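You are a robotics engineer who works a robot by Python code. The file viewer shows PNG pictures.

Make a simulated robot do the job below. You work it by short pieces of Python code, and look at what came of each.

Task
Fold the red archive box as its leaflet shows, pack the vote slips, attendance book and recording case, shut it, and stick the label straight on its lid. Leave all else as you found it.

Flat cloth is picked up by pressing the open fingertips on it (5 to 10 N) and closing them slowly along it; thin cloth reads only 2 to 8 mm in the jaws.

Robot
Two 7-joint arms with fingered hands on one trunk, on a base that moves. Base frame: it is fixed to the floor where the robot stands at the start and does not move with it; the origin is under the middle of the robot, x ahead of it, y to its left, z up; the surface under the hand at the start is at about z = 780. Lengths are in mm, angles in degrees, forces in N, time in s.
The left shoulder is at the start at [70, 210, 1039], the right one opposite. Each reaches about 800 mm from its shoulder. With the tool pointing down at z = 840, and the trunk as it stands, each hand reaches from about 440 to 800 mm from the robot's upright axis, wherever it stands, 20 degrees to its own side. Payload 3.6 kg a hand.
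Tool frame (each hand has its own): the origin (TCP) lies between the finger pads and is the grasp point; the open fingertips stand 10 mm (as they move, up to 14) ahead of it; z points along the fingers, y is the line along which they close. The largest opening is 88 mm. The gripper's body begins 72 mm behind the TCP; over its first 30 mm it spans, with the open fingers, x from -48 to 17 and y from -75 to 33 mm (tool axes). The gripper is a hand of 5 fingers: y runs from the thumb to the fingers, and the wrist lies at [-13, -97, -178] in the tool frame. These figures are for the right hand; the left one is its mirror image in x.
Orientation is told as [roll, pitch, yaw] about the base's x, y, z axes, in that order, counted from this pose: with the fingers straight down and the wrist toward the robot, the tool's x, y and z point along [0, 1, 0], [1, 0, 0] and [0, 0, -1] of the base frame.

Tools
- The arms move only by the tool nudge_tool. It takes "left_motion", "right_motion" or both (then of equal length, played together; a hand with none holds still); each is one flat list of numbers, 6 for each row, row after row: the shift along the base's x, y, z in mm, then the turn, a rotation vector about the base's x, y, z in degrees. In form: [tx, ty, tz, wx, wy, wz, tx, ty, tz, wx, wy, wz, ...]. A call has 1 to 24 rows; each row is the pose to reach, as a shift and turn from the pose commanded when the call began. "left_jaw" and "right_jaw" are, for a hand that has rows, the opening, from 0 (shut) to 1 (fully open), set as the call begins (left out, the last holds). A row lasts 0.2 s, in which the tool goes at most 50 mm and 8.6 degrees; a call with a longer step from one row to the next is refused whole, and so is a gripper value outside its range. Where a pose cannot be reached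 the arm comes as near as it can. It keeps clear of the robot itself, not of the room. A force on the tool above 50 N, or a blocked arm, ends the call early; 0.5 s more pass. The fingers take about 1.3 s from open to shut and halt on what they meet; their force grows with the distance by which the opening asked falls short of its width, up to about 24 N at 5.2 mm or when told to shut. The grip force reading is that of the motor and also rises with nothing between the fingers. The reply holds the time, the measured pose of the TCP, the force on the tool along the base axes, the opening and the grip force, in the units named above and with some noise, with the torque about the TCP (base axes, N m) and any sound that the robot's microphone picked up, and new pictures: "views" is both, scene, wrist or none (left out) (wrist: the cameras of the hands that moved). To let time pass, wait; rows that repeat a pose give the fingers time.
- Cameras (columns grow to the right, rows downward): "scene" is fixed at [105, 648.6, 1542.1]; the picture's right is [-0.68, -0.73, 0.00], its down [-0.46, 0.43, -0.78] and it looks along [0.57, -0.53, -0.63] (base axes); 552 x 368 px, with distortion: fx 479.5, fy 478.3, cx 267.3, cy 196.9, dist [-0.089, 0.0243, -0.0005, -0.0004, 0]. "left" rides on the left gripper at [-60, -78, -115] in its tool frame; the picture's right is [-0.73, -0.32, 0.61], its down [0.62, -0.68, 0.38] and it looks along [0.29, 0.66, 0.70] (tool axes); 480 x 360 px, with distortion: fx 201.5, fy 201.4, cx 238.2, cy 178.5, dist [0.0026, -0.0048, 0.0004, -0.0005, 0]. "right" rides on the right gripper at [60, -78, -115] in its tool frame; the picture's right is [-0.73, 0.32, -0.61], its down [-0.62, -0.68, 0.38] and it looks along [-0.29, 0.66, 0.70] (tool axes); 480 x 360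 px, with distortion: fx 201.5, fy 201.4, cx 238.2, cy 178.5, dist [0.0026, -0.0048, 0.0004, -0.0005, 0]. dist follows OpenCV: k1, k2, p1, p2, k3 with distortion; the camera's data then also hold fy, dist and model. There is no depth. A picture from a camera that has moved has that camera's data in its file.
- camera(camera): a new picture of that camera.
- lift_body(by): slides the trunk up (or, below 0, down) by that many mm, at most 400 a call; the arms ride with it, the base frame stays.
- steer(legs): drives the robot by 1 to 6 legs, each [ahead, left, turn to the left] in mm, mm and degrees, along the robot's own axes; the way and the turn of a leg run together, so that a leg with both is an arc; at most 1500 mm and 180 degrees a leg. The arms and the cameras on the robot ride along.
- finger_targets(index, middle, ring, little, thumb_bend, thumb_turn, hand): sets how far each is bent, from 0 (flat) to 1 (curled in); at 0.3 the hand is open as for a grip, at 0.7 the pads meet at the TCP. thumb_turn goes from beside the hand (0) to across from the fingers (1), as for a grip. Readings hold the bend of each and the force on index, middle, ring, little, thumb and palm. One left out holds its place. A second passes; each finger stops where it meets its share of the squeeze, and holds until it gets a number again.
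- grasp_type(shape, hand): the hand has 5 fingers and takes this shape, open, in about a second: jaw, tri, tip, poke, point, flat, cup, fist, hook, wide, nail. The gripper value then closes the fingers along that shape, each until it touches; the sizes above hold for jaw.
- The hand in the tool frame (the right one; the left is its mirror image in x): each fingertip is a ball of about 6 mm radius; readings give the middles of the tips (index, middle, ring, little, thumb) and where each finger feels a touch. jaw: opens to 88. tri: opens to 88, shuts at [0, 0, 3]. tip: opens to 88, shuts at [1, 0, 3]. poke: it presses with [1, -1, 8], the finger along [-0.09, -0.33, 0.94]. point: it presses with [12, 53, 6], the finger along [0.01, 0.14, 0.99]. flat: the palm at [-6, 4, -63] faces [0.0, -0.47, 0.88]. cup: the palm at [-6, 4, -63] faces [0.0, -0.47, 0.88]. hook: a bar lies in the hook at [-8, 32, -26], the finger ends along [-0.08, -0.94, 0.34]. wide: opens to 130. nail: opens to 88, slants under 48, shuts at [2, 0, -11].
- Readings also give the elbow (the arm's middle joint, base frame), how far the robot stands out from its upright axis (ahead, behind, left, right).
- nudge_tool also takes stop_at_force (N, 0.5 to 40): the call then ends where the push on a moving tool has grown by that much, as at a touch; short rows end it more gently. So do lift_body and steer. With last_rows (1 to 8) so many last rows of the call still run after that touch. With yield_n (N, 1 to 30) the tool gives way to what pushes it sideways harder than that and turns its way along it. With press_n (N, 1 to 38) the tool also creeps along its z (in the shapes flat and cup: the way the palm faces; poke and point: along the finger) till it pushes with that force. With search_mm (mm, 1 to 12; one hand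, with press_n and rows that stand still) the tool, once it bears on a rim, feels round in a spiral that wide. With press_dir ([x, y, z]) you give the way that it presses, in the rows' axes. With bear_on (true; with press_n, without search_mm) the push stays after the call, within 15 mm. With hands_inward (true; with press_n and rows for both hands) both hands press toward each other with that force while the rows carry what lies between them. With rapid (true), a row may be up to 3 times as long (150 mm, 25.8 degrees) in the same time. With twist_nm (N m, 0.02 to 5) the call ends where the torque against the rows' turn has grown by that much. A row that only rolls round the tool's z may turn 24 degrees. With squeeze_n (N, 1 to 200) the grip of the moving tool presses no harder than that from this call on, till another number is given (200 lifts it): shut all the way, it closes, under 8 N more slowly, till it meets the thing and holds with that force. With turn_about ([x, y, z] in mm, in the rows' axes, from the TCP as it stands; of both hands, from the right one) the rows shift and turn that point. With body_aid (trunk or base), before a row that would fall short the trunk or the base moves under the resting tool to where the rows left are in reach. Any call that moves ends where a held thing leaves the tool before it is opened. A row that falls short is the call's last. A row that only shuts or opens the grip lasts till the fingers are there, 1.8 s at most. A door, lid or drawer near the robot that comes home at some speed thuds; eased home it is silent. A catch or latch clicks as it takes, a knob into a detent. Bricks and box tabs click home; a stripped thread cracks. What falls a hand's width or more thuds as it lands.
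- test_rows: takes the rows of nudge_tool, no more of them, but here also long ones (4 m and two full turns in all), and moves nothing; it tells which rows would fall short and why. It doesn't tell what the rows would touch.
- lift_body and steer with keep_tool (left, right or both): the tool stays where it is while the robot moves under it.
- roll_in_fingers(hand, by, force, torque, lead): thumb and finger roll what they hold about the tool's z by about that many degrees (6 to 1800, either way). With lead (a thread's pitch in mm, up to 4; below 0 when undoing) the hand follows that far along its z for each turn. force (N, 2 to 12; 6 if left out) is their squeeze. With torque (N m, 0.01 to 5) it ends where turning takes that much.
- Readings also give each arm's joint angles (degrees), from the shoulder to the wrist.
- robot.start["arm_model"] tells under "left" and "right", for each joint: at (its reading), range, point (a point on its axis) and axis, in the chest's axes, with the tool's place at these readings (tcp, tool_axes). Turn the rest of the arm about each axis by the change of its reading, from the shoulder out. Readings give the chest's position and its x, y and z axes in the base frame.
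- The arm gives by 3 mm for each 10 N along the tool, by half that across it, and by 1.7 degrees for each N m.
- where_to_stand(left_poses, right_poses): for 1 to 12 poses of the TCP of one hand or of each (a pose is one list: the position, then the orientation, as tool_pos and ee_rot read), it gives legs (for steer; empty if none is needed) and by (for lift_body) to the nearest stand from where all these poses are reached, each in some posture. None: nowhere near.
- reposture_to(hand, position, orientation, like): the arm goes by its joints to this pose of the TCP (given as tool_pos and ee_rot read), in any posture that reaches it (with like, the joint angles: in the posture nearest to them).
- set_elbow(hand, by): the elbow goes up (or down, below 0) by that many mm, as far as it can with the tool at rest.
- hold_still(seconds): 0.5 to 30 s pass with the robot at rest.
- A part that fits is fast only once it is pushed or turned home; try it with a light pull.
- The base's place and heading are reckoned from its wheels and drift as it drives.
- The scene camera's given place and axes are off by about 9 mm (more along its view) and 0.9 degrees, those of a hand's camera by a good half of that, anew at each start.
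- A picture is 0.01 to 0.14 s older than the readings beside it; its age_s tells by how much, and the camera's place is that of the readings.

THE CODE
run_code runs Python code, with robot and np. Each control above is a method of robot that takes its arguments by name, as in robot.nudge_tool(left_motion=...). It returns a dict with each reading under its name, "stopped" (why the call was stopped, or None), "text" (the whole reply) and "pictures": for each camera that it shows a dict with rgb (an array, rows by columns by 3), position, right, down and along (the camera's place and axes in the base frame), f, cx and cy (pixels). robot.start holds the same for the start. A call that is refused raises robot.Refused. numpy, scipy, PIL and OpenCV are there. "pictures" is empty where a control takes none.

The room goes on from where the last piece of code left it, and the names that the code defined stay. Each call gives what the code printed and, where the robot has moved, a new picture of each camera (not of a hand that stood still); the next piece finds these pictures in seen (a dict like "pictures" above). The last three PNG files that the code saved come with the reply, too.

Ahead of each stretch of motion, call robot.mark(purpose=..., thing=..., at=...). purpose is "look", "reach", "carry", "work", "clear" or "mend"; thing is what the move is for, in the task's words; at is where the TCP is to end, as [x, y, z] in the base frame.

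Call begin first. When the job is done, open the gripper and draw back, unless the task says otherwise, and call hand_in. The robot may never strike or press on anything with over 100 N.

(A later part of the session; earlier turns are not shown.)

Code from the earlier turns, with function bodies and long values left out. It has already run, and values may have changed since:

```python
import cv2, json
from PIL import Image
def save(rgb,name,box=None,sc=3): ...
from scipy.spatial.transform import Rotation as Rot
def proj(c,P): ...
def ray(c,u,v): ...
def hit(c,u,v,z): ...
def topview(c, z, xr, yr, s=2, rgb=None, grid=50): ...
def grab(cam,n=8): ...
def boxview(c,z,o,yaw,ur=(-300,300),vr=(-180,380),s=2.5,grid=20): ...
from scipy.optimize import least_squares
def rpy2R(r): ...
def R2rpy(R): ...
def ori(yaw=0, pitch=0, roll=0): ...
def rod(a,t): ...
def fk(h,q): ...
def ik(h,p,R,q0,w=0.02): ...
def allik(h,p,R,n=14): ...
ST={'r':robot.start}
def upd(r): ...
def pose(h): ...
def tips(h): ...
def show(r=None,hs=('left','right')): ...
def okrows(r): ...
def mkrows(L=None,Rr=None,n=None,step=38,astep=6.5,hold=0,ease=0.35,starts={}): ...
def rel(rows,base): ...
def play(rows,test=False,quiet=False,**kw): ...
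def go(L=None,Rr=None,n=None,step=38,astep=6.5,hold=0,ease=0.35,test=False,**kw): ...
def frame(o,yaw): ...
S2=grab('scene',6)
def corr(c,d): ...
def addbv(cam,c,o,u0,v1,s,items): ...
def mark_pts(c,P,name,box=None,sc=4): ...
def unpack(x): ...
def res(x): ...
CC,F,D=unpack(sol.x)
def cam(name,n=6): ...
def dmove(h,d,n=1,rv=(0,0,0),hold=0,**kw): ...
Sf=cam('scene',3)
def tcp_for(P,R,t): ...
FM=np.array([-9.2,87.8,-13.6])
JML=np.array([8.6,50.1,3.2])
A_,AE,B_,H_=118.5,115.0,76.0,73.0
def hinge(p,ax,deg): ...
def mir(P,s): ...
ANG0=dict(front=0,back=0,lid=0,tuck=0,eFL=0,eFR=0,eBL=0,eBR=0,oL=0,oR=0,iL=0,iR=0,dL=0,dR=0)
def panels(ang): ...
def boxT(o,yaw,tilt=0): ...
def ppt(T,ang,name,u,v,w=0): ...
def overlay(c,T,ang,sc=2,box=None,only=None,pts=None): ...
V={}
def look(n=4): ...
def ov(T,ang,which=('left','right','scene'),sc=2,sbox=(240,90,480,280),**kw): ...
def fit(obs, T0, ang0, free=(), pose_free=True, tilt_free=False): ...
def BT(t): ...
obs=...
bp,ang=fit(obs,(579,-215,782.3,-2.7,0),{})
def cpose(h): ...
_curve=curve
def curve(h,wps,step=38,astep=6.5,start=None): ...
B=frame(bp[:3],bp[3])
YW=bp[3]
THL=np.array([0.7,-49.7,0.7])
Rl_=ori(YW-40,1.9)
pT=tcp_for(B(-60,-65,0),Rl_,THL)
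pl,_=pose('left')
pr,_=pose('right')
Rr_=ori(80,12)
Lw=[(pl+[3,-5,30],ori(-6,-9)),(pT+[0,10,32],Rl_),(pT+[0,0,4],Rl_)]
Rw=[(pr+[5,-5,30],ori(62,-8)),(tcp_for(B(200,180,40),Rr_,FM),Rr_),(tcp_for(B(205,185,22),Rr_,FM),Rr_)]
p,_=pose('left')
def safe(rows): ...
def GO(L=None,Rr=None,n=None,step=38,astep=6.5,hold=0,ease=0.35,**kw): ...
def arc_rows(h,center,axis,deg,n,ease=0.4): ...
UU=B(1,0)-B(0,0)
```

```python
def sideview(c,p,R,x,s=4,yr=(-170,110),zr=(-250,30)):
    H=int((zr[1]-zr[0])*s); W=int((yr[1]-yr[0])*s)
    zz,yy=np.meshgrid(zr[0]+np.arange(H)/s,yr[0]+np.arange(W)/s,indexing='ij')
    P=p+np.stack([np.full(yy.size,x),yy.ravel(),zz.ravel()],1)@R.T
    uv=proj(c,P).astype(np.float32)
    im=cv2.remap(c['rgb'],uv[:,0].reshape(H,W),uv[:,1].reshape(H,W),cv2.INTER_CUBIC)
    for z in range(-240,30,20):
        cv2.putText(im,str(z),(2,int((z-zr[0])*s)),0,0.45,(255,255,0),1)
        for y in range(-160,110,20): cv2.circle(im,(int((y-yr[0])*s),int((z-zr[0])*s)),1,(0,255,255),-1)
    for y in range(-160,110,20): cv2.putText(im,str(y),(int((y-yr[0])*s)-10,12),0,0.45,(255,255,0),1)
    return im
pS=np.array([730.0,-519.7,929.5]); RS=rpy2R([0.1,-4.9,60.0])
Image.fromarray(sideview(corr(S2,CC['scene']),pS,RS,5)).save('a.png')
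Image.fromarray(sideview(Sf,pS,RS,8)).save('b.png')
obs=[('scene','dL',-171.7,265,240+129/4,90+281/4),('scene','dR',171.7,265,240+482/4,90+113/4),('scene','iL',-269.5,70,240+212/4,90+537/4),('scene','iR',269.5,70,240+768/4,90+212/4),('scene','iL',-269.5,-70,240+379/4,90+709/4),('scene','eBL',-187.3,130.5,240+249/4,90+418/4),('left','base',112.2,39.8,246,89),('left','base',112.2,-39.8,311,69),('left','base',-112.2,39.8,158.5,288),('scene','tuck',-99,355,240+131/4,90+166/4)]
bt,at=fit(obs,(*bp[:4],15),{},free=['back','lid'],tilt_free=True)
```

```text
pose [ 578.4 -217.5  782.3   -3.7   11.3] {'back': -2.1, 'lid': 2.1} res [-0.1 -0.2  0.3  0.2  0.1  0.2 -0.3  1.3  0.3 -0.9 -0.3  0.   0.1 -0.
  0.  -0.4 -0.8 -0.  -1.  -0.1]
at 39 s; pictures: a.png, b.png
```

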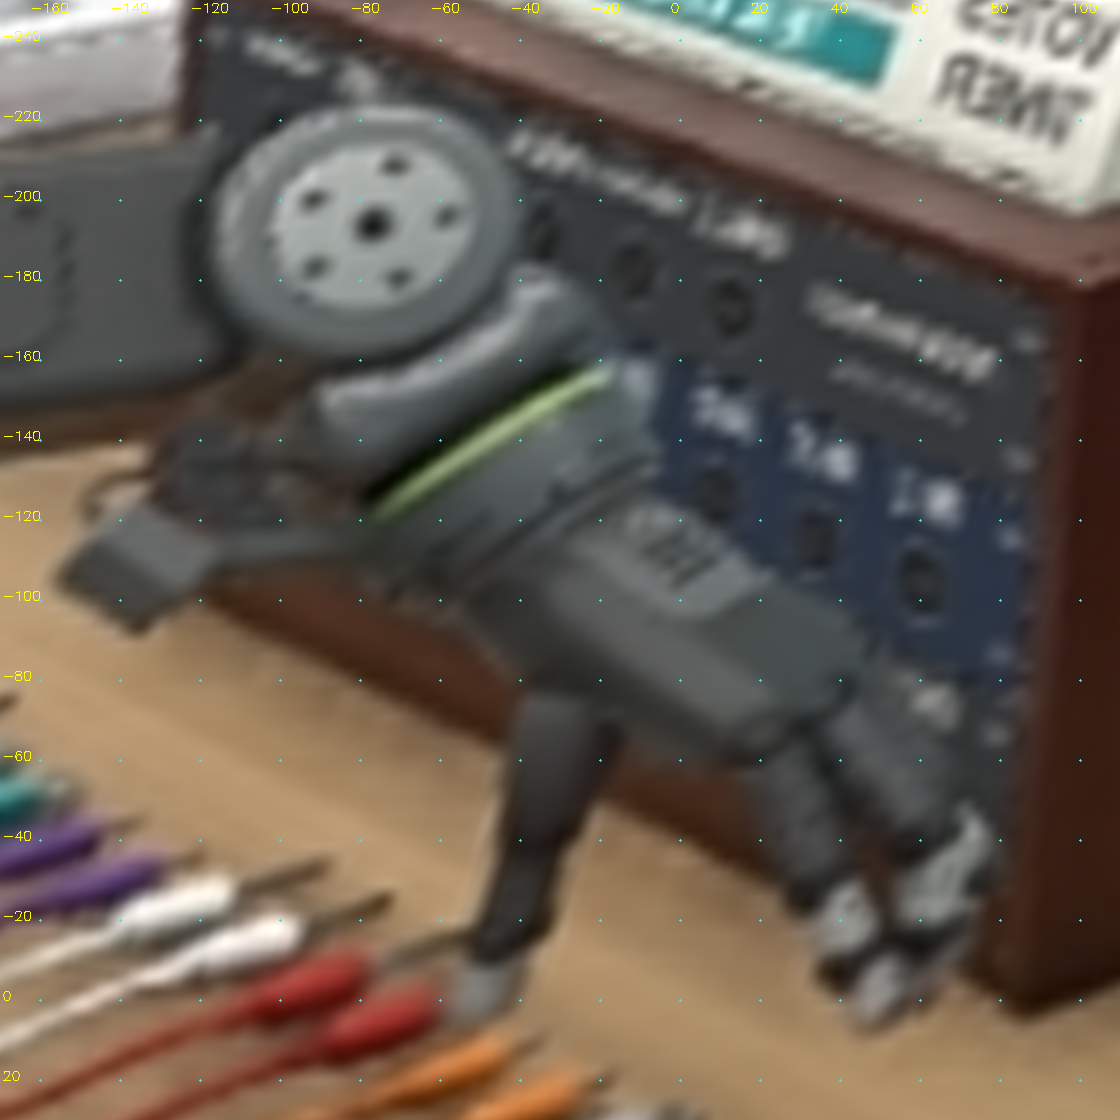

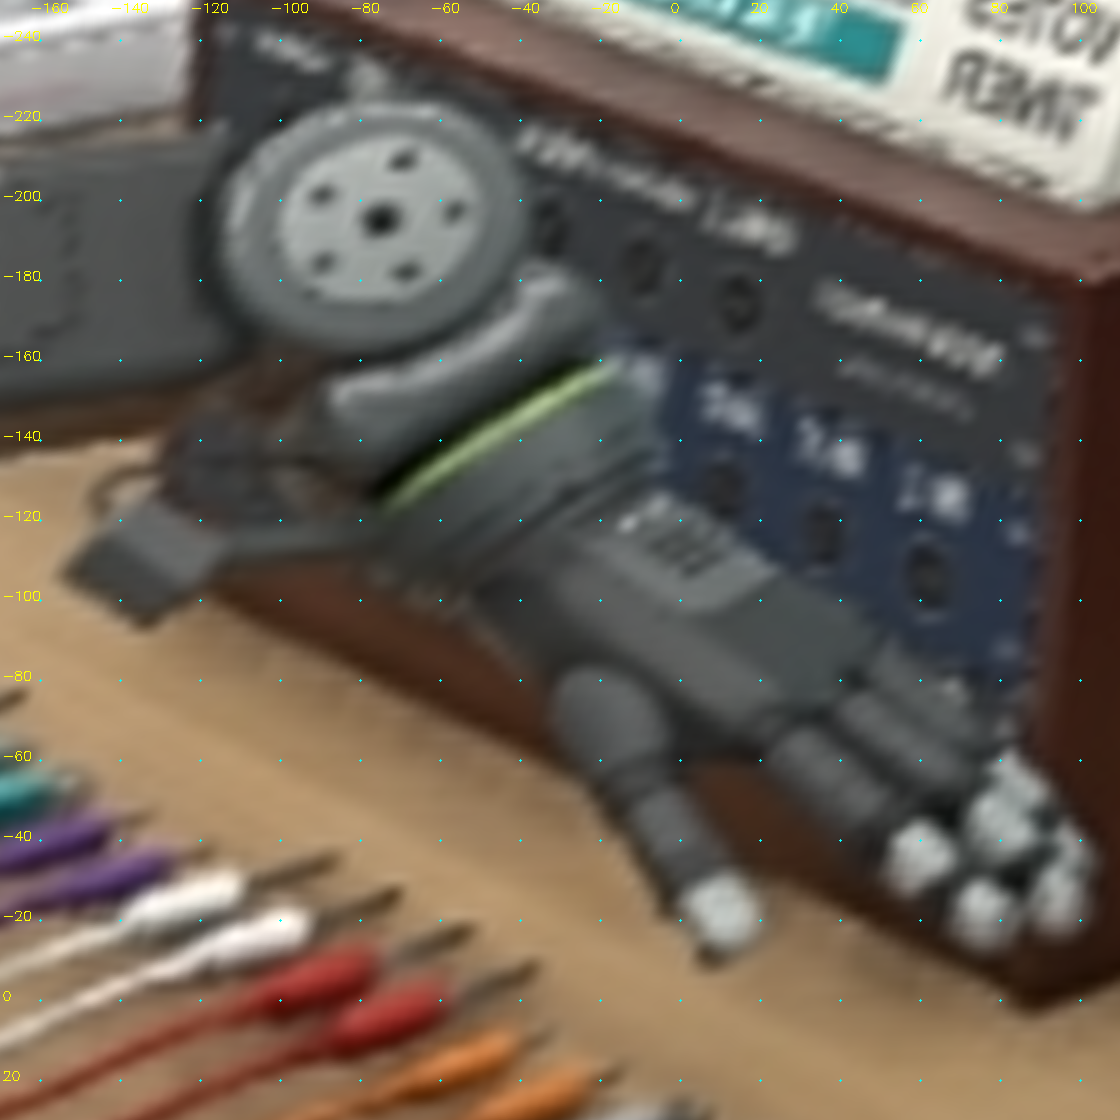

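```python
from matplotlib.path import Path as MPath
```

```text
Traceback (most recent call last):
  File "code27", line 2, in <module>
    from matplotlib.path import Path as MPath
ModuleNotFoundError: No module named 'matplotlib'
at 39 s; pictures: none, as the robot has not moved
```

```python
TIP={'flat':[[10.3,80.1,-18.9],[-9.2,87.8,-13.6],[-27.1,79,-16.1],[-45.3,59.8,-25.2],[41.8,42.2,-37.4]],
     'jaw':[[5,49,2],[-9,50,3],[-23,50,0],[-36,48,-16],[0,-50,1]],'shut':[[5,6,3],[-9,6,3],[-23,6,0],[-36,8,-10],[0,-7,3]]}
def jawtips(g): return np.array(TIP['shut'])*(1-g)+np.array(TIP['jaw'])*g+np.array([[0,0,4*4*g*(1-g)]]*5)
def spheres(h,t=None):
    # t: fingertips in the RIGHT hand's tool frame
    if t is None:
        t=np.array(ST['r'][h+'_fingertips'],float); t=t*[(-1 if h=='left' else 1),1,1]
    t=np.array(t,float); S=[]; N=[]
    K=np.array([[7,22,-62],[-9,24,-61],[-24,21,-64],[-39,16,-69]]); Ln=[74,81,76,63]
    for i in range(4):
        d=t[i]-K[i]; c=np.linalg.norm(d); b=np.sqrt(max(Ln[i]**2-c*c,0)*3/16)
        nrm=np.array([0,d[2],-d[1]]); nrm/=np.linalg.norm(nrm)
        for s in np.linspace(0,1,9): S.append(np.r_[K[i]+d*s+nrm*b*4*s*(1-s),8.5-2.5*s]); N.append('imrl'[i]+('T' if s==1 else ''))
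    Tb=np.array([3,-28,-80.]); d=t[4]-Tb; c=np.linalg.norm(d); b=np.sqrt(max(86**2-c*c,0)*3/16)
    for s in np.linspace(0,1,9): S.append(np.r_[Tb+d*s+np.array([0,-1,0])*b*4*s*(1-s)*0.7,13-6.5*s]); N.append('t'+('T' if s==1 else ''))
    for x in (4,-14,-34):
        for s in np.linspace(0,1,4): S.append([x*(1-0.3*s)-4*s,15-55*s,-70-35*s,13+6*s]); N.append('palm')
    S+=[[-13,-55,-125,38],[-13,-75,-150,38],[-13,-97,-178,48],[60,-78,-115,16],[68,-92,-130,20],[35,-70,-120,12]]; N+=['ring','ring','wrist','cam','cam','cam']
    S=np.array(S); S[:,0]*=(-1 if h=='left' else 1); return S,N
def pdist(Q,P):
    P=np.array(P,float); a=P; b=np.roll(P,-1,0); d=b-a
    t=np.clip(((Q[:,None,:2]-a)*d).sum(2)/(d*d).sum(1),0,1); e=np.linalg.norm(Q[:,None,:2]-(a+t[...,None]*d),axis=2).min(1)
    x,y=Q[:,0:1],Q[:,1:2]
    ins=(((a[:,1]>y)!=(b[:,1]>y))&(x<d[:,0]*(y-a[:,1])/np.where(d[:,1]==0,1e-9,d[:,1])+a[:,0])).sum(1)%2==1
    return np.hypot(np.where(ins,0,e),Q[:,2]+1)-1
def clear(h,p,R,T,ang,t=None,lim=6,skip=()):
    S,N=spheres(h,t); W=p+S[:,:3]@R.T; out=[]
    for k,(M,P) in panels(ang).items():
        if k.startswith('slot') or k in skip: continue
        Q=(np.linalg.inv(T@M)@np.c_[W,np.ones(len(W))].T).T[:,:3]; d=pdist(Q,P)-S[:,3]; i=d.argmin()
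        if d[i]<lim: out.append(f"{k}:{N[i]}{d[i]:+.0f}@({Q[i,0]:.0f},{Q[i,1]:.0f},{Q[i,2]:.0f})")
    ex=543.6+0.0465*(W[:,1]+225); d=np.hypot(np.maximum(ex-W[:,0],0),np.maximum(W[:,2]-780.5,np.minimum(W[:,2]-780.5,0)*0+np.maximum(755-W[:,2],0)))-S[:,3]; i=d.argmin()
    if d[i]<lim: out.append(f"table:{N[i]}{d[i]:+.0f}")
    return out
B=frame(bt[:3],bt[3]); YW=bt[3]
Rr_=ori(63,15,0)
Tt=boxT(bt[:3],bt[3],14.5)
for u in (200,170,140,120,100,90):
    print(u,clear('right',tcp_for(B(u,200,9),Rr_,FM),Rr_,Tt,at))
print(ik('right',tcp_for(B(200,200,9),Rr_,FM)-ST['r']['chest position'],Rr_,np.array(ST['r']['right_joint angles'])))
print(ik('right',tcp_for(B(95,200,9),Rr_,FM)-ST['r']['chest position'],Rr_,np.array(ST['r']['right_joint angles'])))
print(ori(0,0,10)@[1,0,0])
```

```text
200 []
170 []
140 []
120 ['eBR:t+3@(179,143,-11)']
100 ['eBR:t-2@(170,143,-9)', 'dR:i+2@(146,165,-10)']
90 ['eBR:t-5@(171,143,-6)', 'dR:i-0@(136,165,-10)']
(array([ 44.73048418,  37.4969879 , -48.296848  ,  45.5385657 ,
       113.46336802, -58.77170886, -87.46245107]), np.float64(0.028469343845331407), np.float64(22.22829114287918))
(array([ 42.44178387,  31.5493698 , -48.87033694,  57.11773372,
       101.24260135, -49.7085217 , -71.84859678]), np.float64(0.008455472056717844), np.float64(31.291478304415925))
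[0.         0.98480775 0.17364818]
at 39 s; pictures: none, as the robot has not moved
```

```python
robot.mark(purpose='reach',thing='underside of the lid and back wall',at=tcp_for(B(100,200,10),Rr_,FM).tolist())
Rw=[(tcp_for(B(200,200,14),Rr_,FM),Rr_),(tcp_for(B(175,200,10),Rr_,FM),Rr_),(tcp_for(B(100,200,10),Rr_,FM),Rr_)]
rows=mkrows(None,Rw,step=16)
n=len(rows['right']); la=arc_rows('left',B(0,-36,-2),UU,3.5,3); rows['left']=np.vstack([la]+[la[-1:]]*(n-3))
r=play(safe(rows))
```

```text
t 40.9 stopped: None
  right [726.0, -397.2, 756.8] [0.1, -14.6, 63.1] F [0.2, -0.3, -0.5] w 0.2 ff [0.1, 0.1, 0.1, 0.0, 0.1, 0.0] q [55.0, 37.0, -78.0, 58.0, 127.0, -39.0, -79.0]
  left [549.3, -185.0, 794.0] [12.0, -15.4, -44.6] F [-1.3, 0.0, 3.5] w 78.8 ff [0.0, 0.1, 0.1, 0.1, 3.2, 0.0] q [58.0, 42.0, -104.0, 122.0, -6.0, -54.0, 68.0]
  > left joints allow a turn about the tool's z of: [60.0, -30.0]
  > right joints allow a turn about the tool's z of: [20.0, -30.0]
at 41 s; pictures: scene, right, left
```

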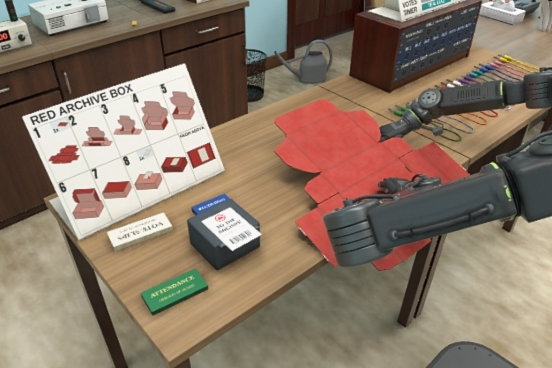

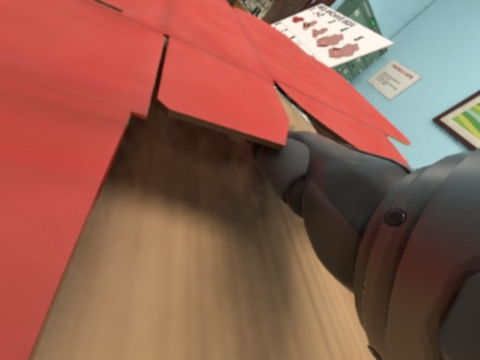

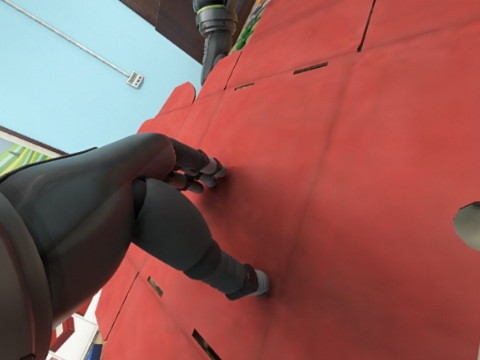

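```python
T0=boxT(bt[:3],bt[3],0)
def touch_pose(h,T,ang,panel,R,tip_t,uv,side=-1,t=None,panels_=None,gap=0):
    # put the tip over (u,v) of the panel and slide along its normal till the hand just touches
    M=T@panels(ang)[panel][0]; nrm=M[:3,2]*side; S,N=spheres(h,t)
    Pn=panels(ang); p=(M@[uv[0],uv[1],-1,1])[:3]-R@np.asarray(tip_t)+nrm*90
    for it in range(60):
        W=p+S[:,:3]@R.T; best=1e9
        for k in (panels_ or [panel]):
            Q=(np.linalg.inv(T@Pn[k][0])@np.c_[W,np.ones(len(W))].T).T[:,:3]; best=min(best,(pdist(Q,Pn[k][1])-S[:,3]).min())
        if best-gap<0.1: break
        p=p-nrm*(best-gap)
    return p
CH=np.array(ST['r']['chest position']); q=np.array(ST['r']['right_joint angles'])
plan=[(22,(65,26,3),(92,198)),(40,(72,28,14),(90,192)),(60,(82,22,22),(92,188)),(80,(92,14,25),(94,186)),(95,(98,10,25),(95,185)),(108,(100,8,25),(95,185)),(120,(100,8,25),(95,185))]
pl0=pT.copy(); Rl0=ori(-43.3,-3)
WP=[]
for th,o,uv in plan:
    R=ori(*o); a={'back':th}
    p=touch_pose('right',T0,a,'lid',R,FM,uv,panels_=['lid','back','dR','eBR']); WP.append((p,R))
    q,e,mg=ik('right',p-CH,R,q)
    print(th,p.round(),q.round(),round(e),clear('right',p,R,T0,a,lim=8),clear('left',pl0,Rl0,T0,a,t=TIP['jaw'],lim=15,skip=('base',)))
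```

```text
22 [ 736. -385.  740.] [ 44.  22. -39.  34. 113. -61. -96.] 0 ['back:tT+6@(123,148,-12)', 'eBR:t+2@(157,148,-11)', 'dR:i+0@(144,171,-10)', 'table:rT+5'] ['front:tT+9@(-61,-63,10)', 'table:mT-2']
40 [ 734. -385.  769.] [  57.   16.  -52.   12.  124.  -78. -101.] 18 ['dR:tT-0@(133,163,-8)'] ['front:tT+9@(-61,-63,10)', 'table:mT-2']
60 [ 722. -396.  813.] [  70.   22. -105.   22.  164.  -81.  -96.] 31 ['dR:tT+0@(143,190,-8)'] ['front:tT+9@(-61,-63,10)', 'table:mT-2']
80 [ 692. -403.  855.] [  82.   26. -119.   39.  164.  -81.  -91.] 29 ['dR:tT+0@(147,213,-8)'] ['front:tT+9@(-61,-63,10)', 'table:mT-2']
95 [ 659. -404.  869.] [  88.   28. -127.   49.  164.  -81.  -92.] 18 ['lid:iT+4@(107,200,-12)', 'dR:tT+0@(148,221,-8)'] ['front:tT+9@(-61,-63,10)', 'table:mT-2']
108 [ 630. -403.  870.] [  91.   29. -130.   55.  164.  -81.  -92.] 5 ['lid:iT-0@(107,202,-8)', 'dR:iT+0@(107,202,-8)'] ['front:tT+9@(-61,-63,10)', 'table:mT-2']
120 [ 605. -401.  862.] [  83.   36. -112.   62.  148.  -81.  -83.] 0 ['lid:iT+0@(107,203,-8)', 'dR:iT+0@(107,203,-8)'] ['front:tT+9@(-61,-63,10)', 'back:l+7@(-36,151,14)', 'lid:wrist+3@(-95,321,43)', 'tuck:wrist-5@(-95,321,43)', 'dL:wrist+8@(-95,321,43)', 'table:mT-2']
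at 41 s; pictures: none, as the robot has not moved
```

```python
q=np.array(ST['r']['right_joint angles'])
plan=[(22,(63,22,3),(88,195)),(40,(63,20,12),(85,185)),(60,(66,12,18),(82,175)),(80,(74,4,20),(82,172)),(95,(82,-2,20),(85,170)),(108,(88,-4,20),(88,170)),(120,(90,-4,20),(90,170))]
WP=[]
for th,o,uv in plan:
    R=ori(*o); a={'back':th}
    p=touch_pose('right',T0,a,'lid',R,FM,uv,panels_=['lid','back','dR','eBR']); WP.append((p,R))
    q,e,mg=ik('right',p-CH,R,q)
    print(th,p.round(),q.round(),round(e),clear('right',p,R,T0,a,lim=14))
```

```text
22 [ 733. -382.  738.] [ 42.  24. -41.  43. 108. -56. -87.] 0 ['back:tT+7@(117,145,-15)', 'lid:tT+9@(117,145,-15)', 'eBR:t+0@(161,146,-11)', 'dR:i+2@(138,169,-12)', 'table:rT-1']
40 [ 723. -380.  767.] [ 49.  27. -52.  42. 116. -61. -79.] 0 ['back:tT+4@(117,156,-9)', 'lid:tT+5@(117,156,-9)', 'eBR:tT+5@(117,156,-9)', 'dR:t+0@(128,156,-9)']
60 [ 709. -382.  807.] [ 59.  31. -70.  47. 123. -65. -68.] 0 ['lid:tT+4@(116,176,-9)', 'dR:t+0@(149,183,-11)']
80 [ 682. -389.  852.] [ 72.  36. -89.  57. 130. -69. -62.] 0 ['lid:tT+5@(118,201,-8)', 'dR:tT-0@(118,201,-8)']
95 [ 654. -395.  873.] [  81.   38. -100.   66.  132.  -70.  -61.] 0 ['lid:tT+9@(123,214,-8)', 'dR:tT+0@(123,214,-8)']
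108 [ 626. -398.  876.] [  85.   41. -105.   73.  131.  -70.  -61.] 0 ['lid:iT+6@(94,189,-14)', 'dR:tT+0@(128,220,-8)']
120 [ 601. -398.  867.] [  83.   44. -105.   80.  129.  -68.  -60.] 0 ['lid:iT-0@(97,190,-8)', 'dR:tT+2@(131,221,-10)']
at 41 s; pictures: none, as the robot has not moved
```

```python
R=ori(63,20,6); p28=touch_pose('right',T0,{'back':28},'lid',R,FM,(88,192),panels_=['lid','back','dR','eBR'])
print(p28,clear('right',p28,R,T0,{'back':28},lim=10))
Rl0=ori(YW-40,-3.5); pl0=tcp_for(B(-2,18,6.5),Rl0,JML)
robot.mark(purpose='work',thing='fold up the back wall of the red archive box',at=WP[5][0].tolist())
GO([(pl0,Rl0)],[(p28,R)],n=7)
r=dmove('left',(0,0,-2),n=2,hold=2,press_n=11,press_dir=[0,0,-1],bear_on=True); print(tips('left').round(1))
```

```text
[ 729.68565513 -383.20773787  750.00739083] ['back:tT+3@(118,149,-11)', 'lid:tT+6@(118,149,-11)', 'eBR:t+0@(162,151,-7)', 'dR:i+1@(147,170,-11)', 'table:rT+7']
t 43.2 stopped: None
  left [557.9, -188.2, 798.6] [0.2, 2.5, -43.5] F [-0.2, 3.0, 10.8] w 86.6 ff [0.0, 10.7, 0.1, 0.0, 0.0, 0.1] q [72.0, 37.0, -107.0, 115.0, 35.0, -49.0, 56.0]
  right [729.2, -383.3, 748.9] [5.9, -20.5, 63.1] F [0.0, -1.1, -3.5] w 80.5 ff [2.7, 0.0, 0.0, 0.0, 1.3, 0.0] q [52.0, 30.0, -70.0, 44.0, 134.0, -50.0, -88.0]
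  > left joints allow a turn about the tool's z of: [30.0, -140.0]
  > right joints allow a turn about the tool's z of: [40.0, -10.0]
t 44.8 stopped: None
  left [557.7, -188.0, 797.7] [0.0, 2.6, -43.3] F [-1.1, 4.0, 9.6] w 87.9 ff [0.0, 10.4, 0.0, 0.0, 0.1, 0.0] q [72.0, 37.0, -107.0, 115.0, 34.0, -49.0, 56.0]
  > left joints allow a turn about the tool's z of: [30.0, -140.0]
[[ 590.3 -226.1  793.4]
 [ 599.2 -217.6  793. ]
 [ 609.4 -206.1  795.9]
 [ 617.9 -196.5  811.6]
 [ 521.3 -153.5  799.7]]
at 45 s; pictures: scene, right, left
```

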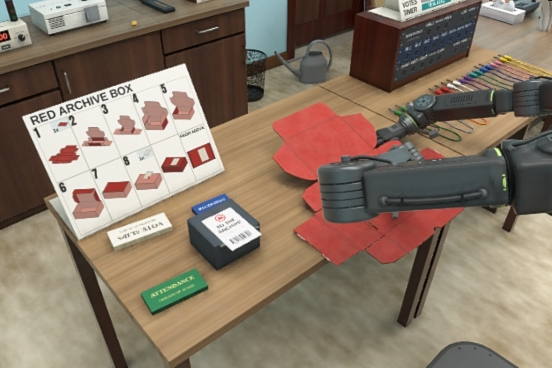

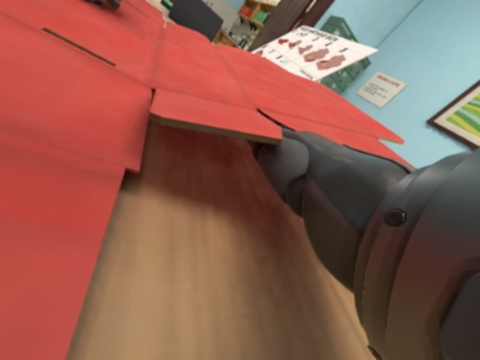

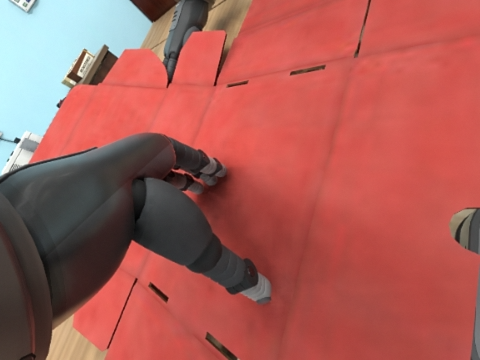

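```python
r=dmove('left',(0,0,-3),n=2,hold=3,press_n=17,press_dir=[0,0,-1],bear_on=True); print(tips('left').round(1)); show(hs=('right',)); print(r['left_bend'],r['right_bend'])
look(3); ov(T0,{'back':24})
```

```text
t 46.4 stopped: None
  left [557.2, -189.5, 794.4] [0.0, 2.1, -43.6] F [-1.5, 3.6, 14.2] w 88.0 ff [0.0, 14.2, 0.0, 0.0, 0.1, 0.1] q [72.0, 37.0, -107.0, 115.0, 34.0, -48.0, 56.0]
  > left joints allow a turn about the tool's z of: [30.0, -40.0]
[[ 589.6 -227.8  790.6]
 [ 600.9 -217.9  789.3]
 [ 608.8 -207.9  793.1]
 [ 617.3 -198.3  808.7]
 [ 520.9 -154.8  795.9]]
t 46.4 stopped: None
  right [728.0, -383.1, 749.4] [5.9, -20.5, 63.0] F [0.7, -1.2, -4.8] w 80.4 ff [0.7, 0.0, 0.1, 0.0, 4.5, 0.0] q [52.0, 30.0, -70.0, 44.0, 134.0, -50.0, -88.0]
  > left joints allow a turn about the tool's z of: [30.0, -40.0]
[0.3, 0.3, 0.3, 0.3, 0.29, 0.97] [0.01, 0.0, 0.0, 0.0, 0.7, 0.0]
at 47 s; pictures: scene, right, left, a.png, b.png, c.png
```

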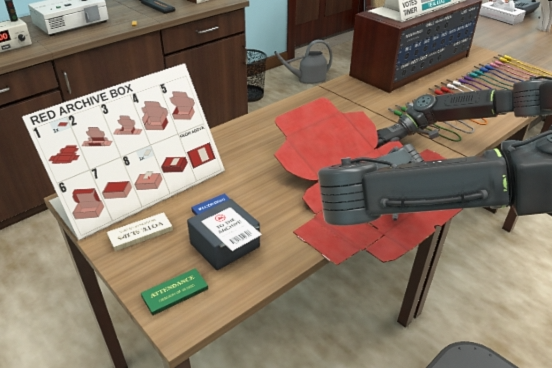

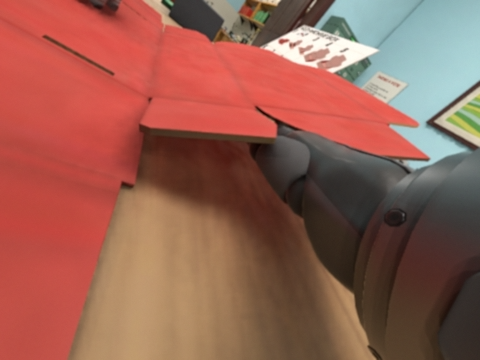

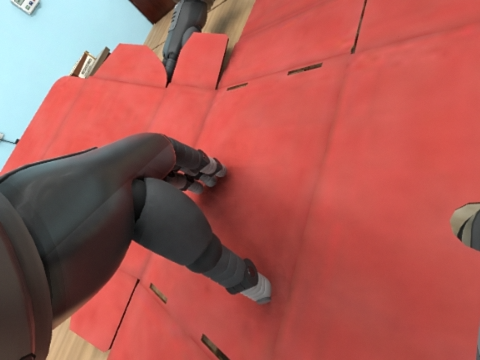

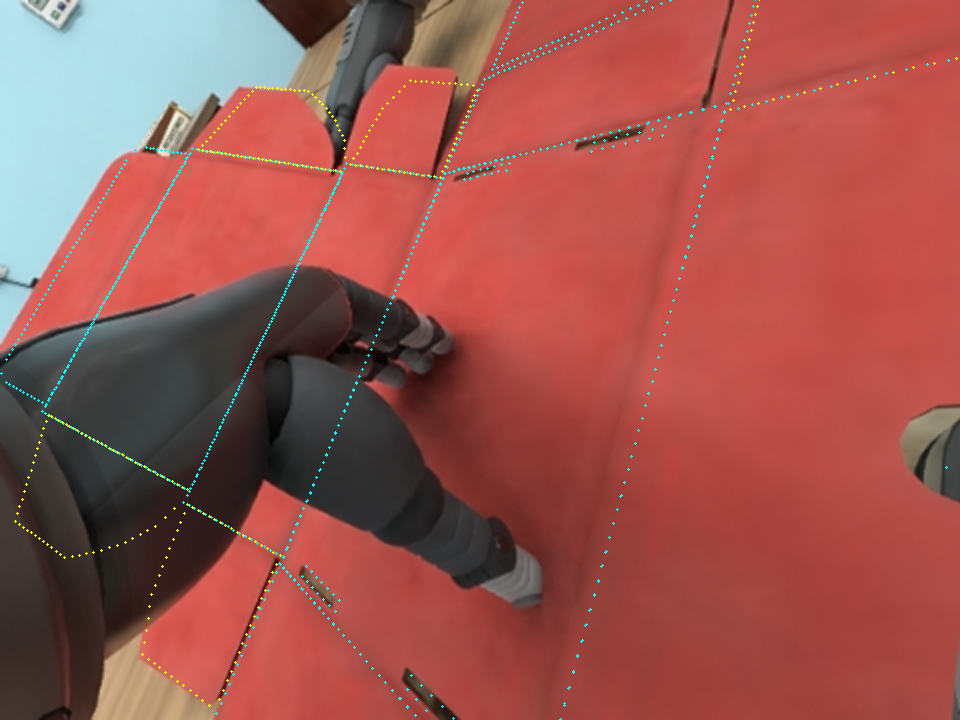

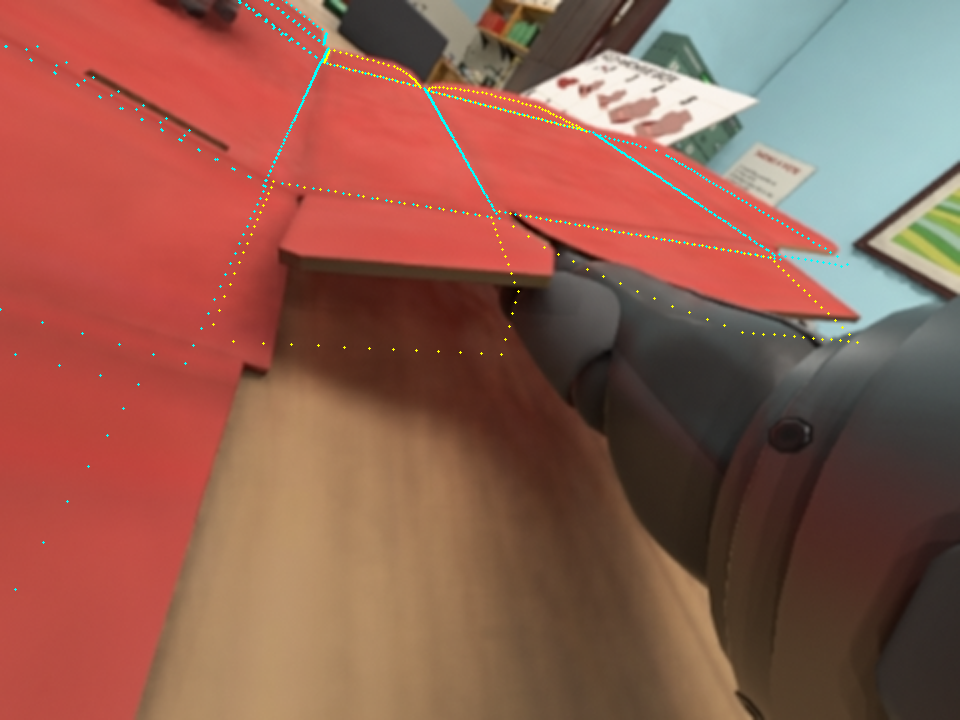

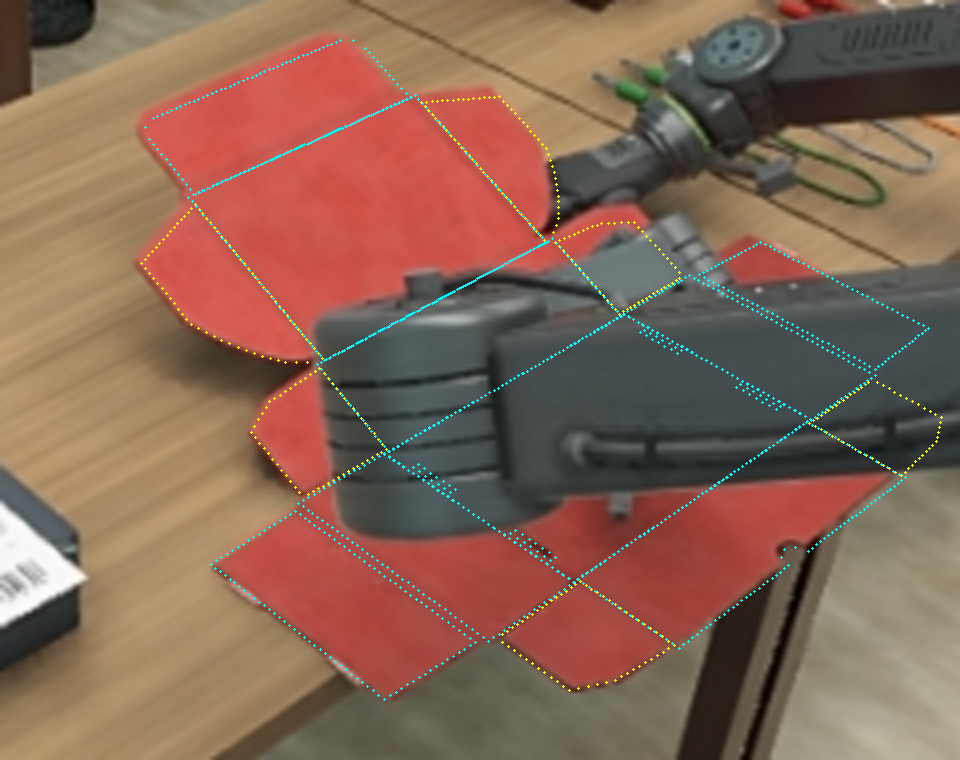

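```python
print(r['right_fingertips'])
obs=[('scene','dL',-171.7,265,240+137/4,90+263/4),('scene','iL',-269.5,70,240+211/4,90+568/4),('scene','iR',269.5,70,240+750/4,90+235/4),('scene','iL',-269.5,-70,240+387/4,90+700/4),('left','base',112.2,39.8,238,86),('left','base',112.2,-39.8,305,69),('left','base',-112.2,39.8,158.5,293),('right','base',112.2,39.8,78,55),('right','oR',192.7,76.5,132,185),('right','back',115,149,257,107),('right','eBR',187.3,130.5,276,137),('right','dR',171.7,265,429,158),('right','lid',108.4,287,388,124)]
bp,ang=fit(obs,(*bt[:4],0),{'back':24},free=['back','lid','eBR','dR'],tilt_free=True)
T0=boxT(bp[:3],bp[3],0); B=frame(bp[:3],bp[3]); YW=bp[3]
print(clear('right',*pose('right'),BT(bp),ang,lim=10))
q=np.array(ST['r']['right_joint angles'])
plan=[(30,(62,22,3),(80,203)),(42,(62,20,8),(72,200)),(60,(64,13,14),(68,190)),(80,(72,5,18),(68,182)),(95,(80,-1,20),(72,178)),(108,(86,-4,20),(74,176)),(116,(88,-4,20),(76,176))]
WP=[]
for th,o,uv in plan:
    R=ori(*o); a={'back':th}
    p=touch_pose('right',T0,a,'lid',R,FM,uv,t=TIP['flat'],panels_=['lid','back','dR','eBR']); WP.append((p,R))
    q,e,mg=ik('right',p-CH,R,q)
    print(th,p.round(),q.round(),round(e),clear('right',p,R,T0,a,t=TIP['flat'],lim=12),clear('left',*pose('left'),T0,a,lim=15,skip=('base',))[:-1])
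```

```text
[[9.8, 80.3, -20.1], [-8.8, 88.7, -17.1], [-27.9, 81.4, -19.3], [-45.5, 65.4, -32.1], [33.7, 47.2, -39.2]]
pose [ 5.825e+02 -2.177e+02  7.823e+02 -1.700e+00  2.000e-01] {'back': 26.4, 'lid': -2.2, 'eBR': 14.0, 'dR': 3.0} res [-0.9 -0.1  0.2  0.  -2.1 -0.5  1.3  0.2 -1.5  1.5 -0.9  1.1 -0.1  1.8
 -0.7  0.5 -1.2  0.1  0.2 -0.2  2.1  0.2  1.4  1.3 -3.9 -1.1]
['back:tT+1@(122,140,-6)', 'lid:i+9@(119,169,-14)', 'eBR:tT-1@(120,140,-8)', 'dR:i-1@(135,166,-9)', 'table:rT+7']
30 [ 751. -367.  749.] [ 45.  21. -41.  39. 106. -55. -85.] 0 ['back:t+9@(116,149,-18)', 'lid:t+11@(116,149,-18)', 'eBR:t+5@(161,152,-14)', 'dR:palm+0@(155,174,-13)', 'table:rT+6'] ['front:tT+12@(-61,-63,14)']
42 [ 750. -360.  771.] [ 50.  22. -48.  39. 110. -58. -79.] 0 ['back:t+11@(110,161,-17)', 'lid:t+7@(110,161,-17)', 'dR:palm+0@(169,185,-13)'] ['front:tT+12@(-61,-63,14)']
60 [ 732. -361.  813.] [ 58.  29. -65.  48. 117. -61. -65.] 0 ['lid:t+2@(109,183,-11)', 'dR:t+0@(164,195,-13)'] ['front:tT+12@(-61,-63,14)']
80 [ 702. -369.  857.] [ 71.  33. -85.  55. 127. -67. -60.] 0 ['lid:tT+0@(103,207,-8)', 'dR:tT+2@(103,207,-8)'] ['front:tT+12@(-61,-63,14)']
95 [ 669. -378.  880.] [ 81.  35. -98.  62. 132. -70. -59.] 0 ['lid:tT+0@(111,222,-8)', 'dR:tT-0@(111,222,-8)'] ['front:tT+12@(-61,-63,14)']
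108 [ 639. -381.  885.] [  85.   38. -104.   71.  131.  -70.  -59.] 0 ['lid:tT+3@(115,230,-8)', 'dR:tT+0@(115,230,-8)'] ['front:tT+12@(-61,-63,14)']
116 [ 619. -383.  880.] [  85.   41. -104.   77.  130.  -69.  -58.] 0 ['lid:tT+5@(119,232,-9)', 'dR:tT+0@(119,232,-9)'] ['front:tT+12@(-61,-63,14)', 'back:l+13@(-33,155,20)', 'lid:palm+11@(-41,178,24)', 'tuck:wrist+12@(-97,320,60)']
at 47 s; pictures: none, as the robot has not moved
```

```python
r=GO(None,WP[:6],step=20,astep=4); show(hs=('left',)); print(r['right_fingertips'])
look(3); ov(T0,{'back':105},sbox=(220,40,480,270))
```

```text
t 50.1 stopped: None
  right [639.6, -380.9, 884.7] [19.7, 4.3, 85.8] F [1.8, 1.0, 0.4] w 80.4 ff [0.0, 0.1, 0.1, 0.0, 1.5, 0.0] q [77.0, 39.0, -90.0, 71.0, 121.0, -75.0, -55.0]
  > right joints allow a turn about the tool's z of: [160.0, -10.0]
t 50.1 stopped: None
  left [559.1, -189.6, 793.0] [0.3, 1.5, -43.5] F [2.7, 2.6, 16.0] w 87.8 ff [0.0, 16.5, 0.0, 0.1, 0.1, 0.1] q [71.0, 37.0, -107.0, 114.0, 32.0, -48.0, 56.0]
  > right joints allow a turn about the tool's z of: [160.0, -10.0]
[[10.2, 80.7, -21.8], [-8.8, 88.7, -17.1], [-27.9, 81.4, -19.3], [-45.5, 65.4, -32.1], [35.1, 47.8, -40.7]]
at 50 s; pictures: scene, right, a.png, b.png, c.png
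```

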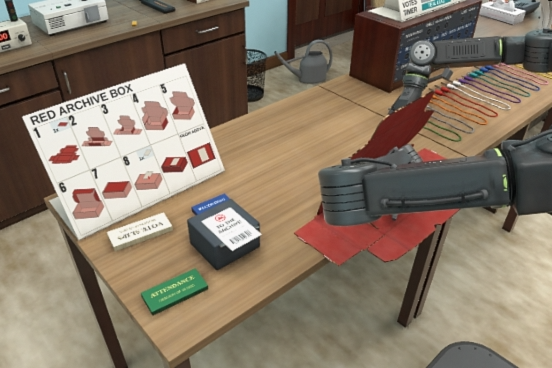

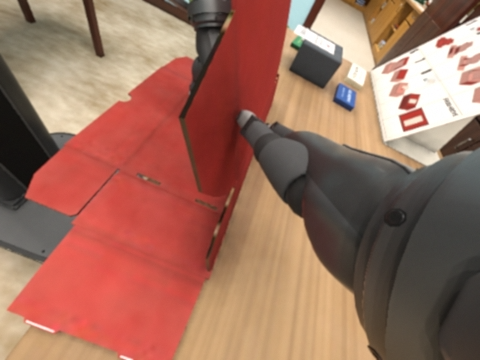

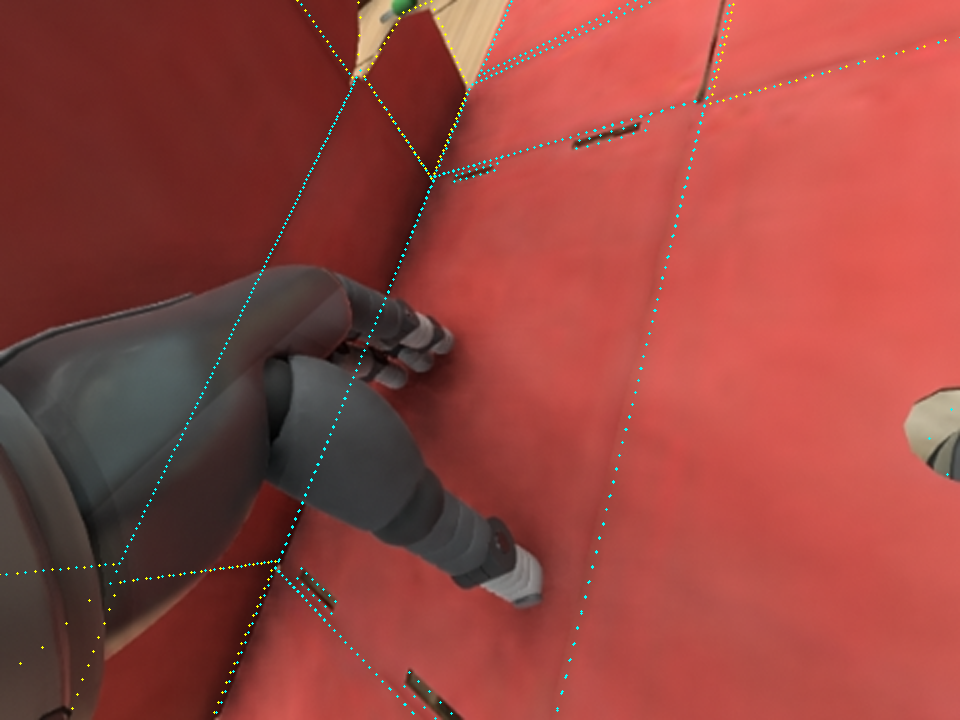

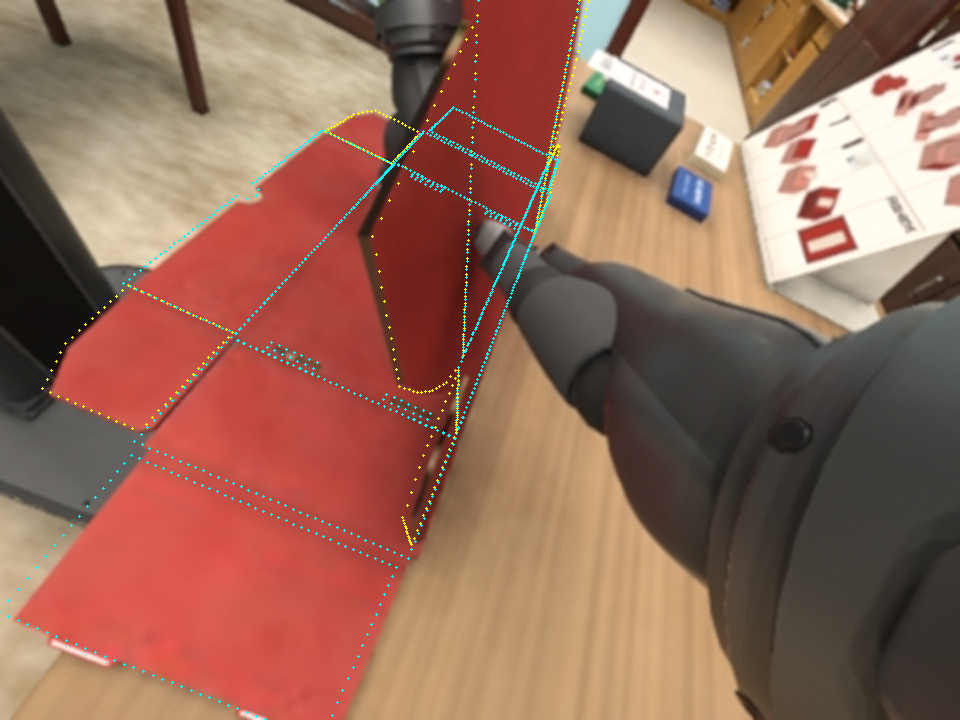

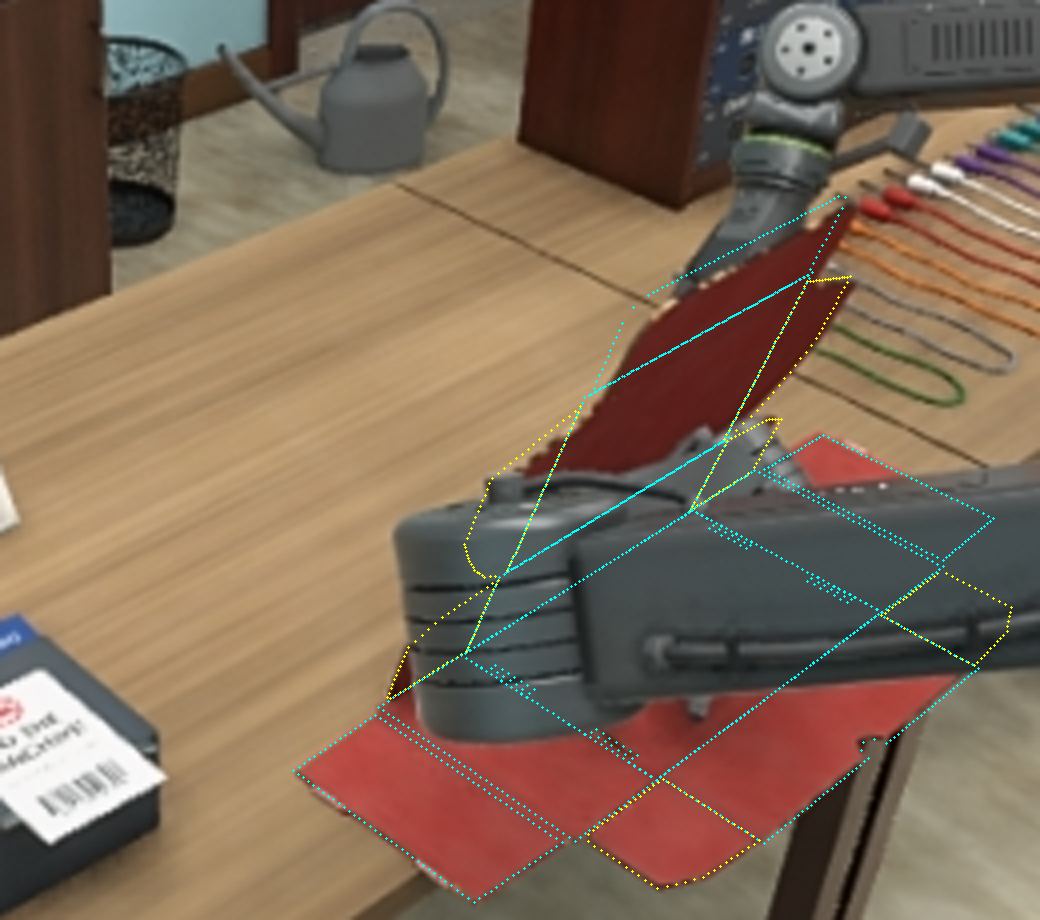

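```python
robot.mark(purpose='clear',thing='back wall of the red archive box',at=WP[3][0].tolist())
r=GO(None,[WP[4],WP[3]],step=20,astep=4,hold=1)
look(3); ov(T0,{'back':85},sbox=(220,40,480,270))
```

```text
t 51.8 stopped: None
  right [702.8, -368.9, 856.6] [18.4, -4.8, 72.2] F [0.9, -0.1, -0.7] w 80.4 ff [0.0, 0.0, 0.0, 0.1, 0.7, 0.0] q [72.0, 33.0, -86.0, 54.0, 128.0, -67.0, -60.0]
  > right joints allow a turn about the tool's z of: [150.0, -10.0]
at 52 s; pictures: scene, right, a.png, b.png, c.png
```

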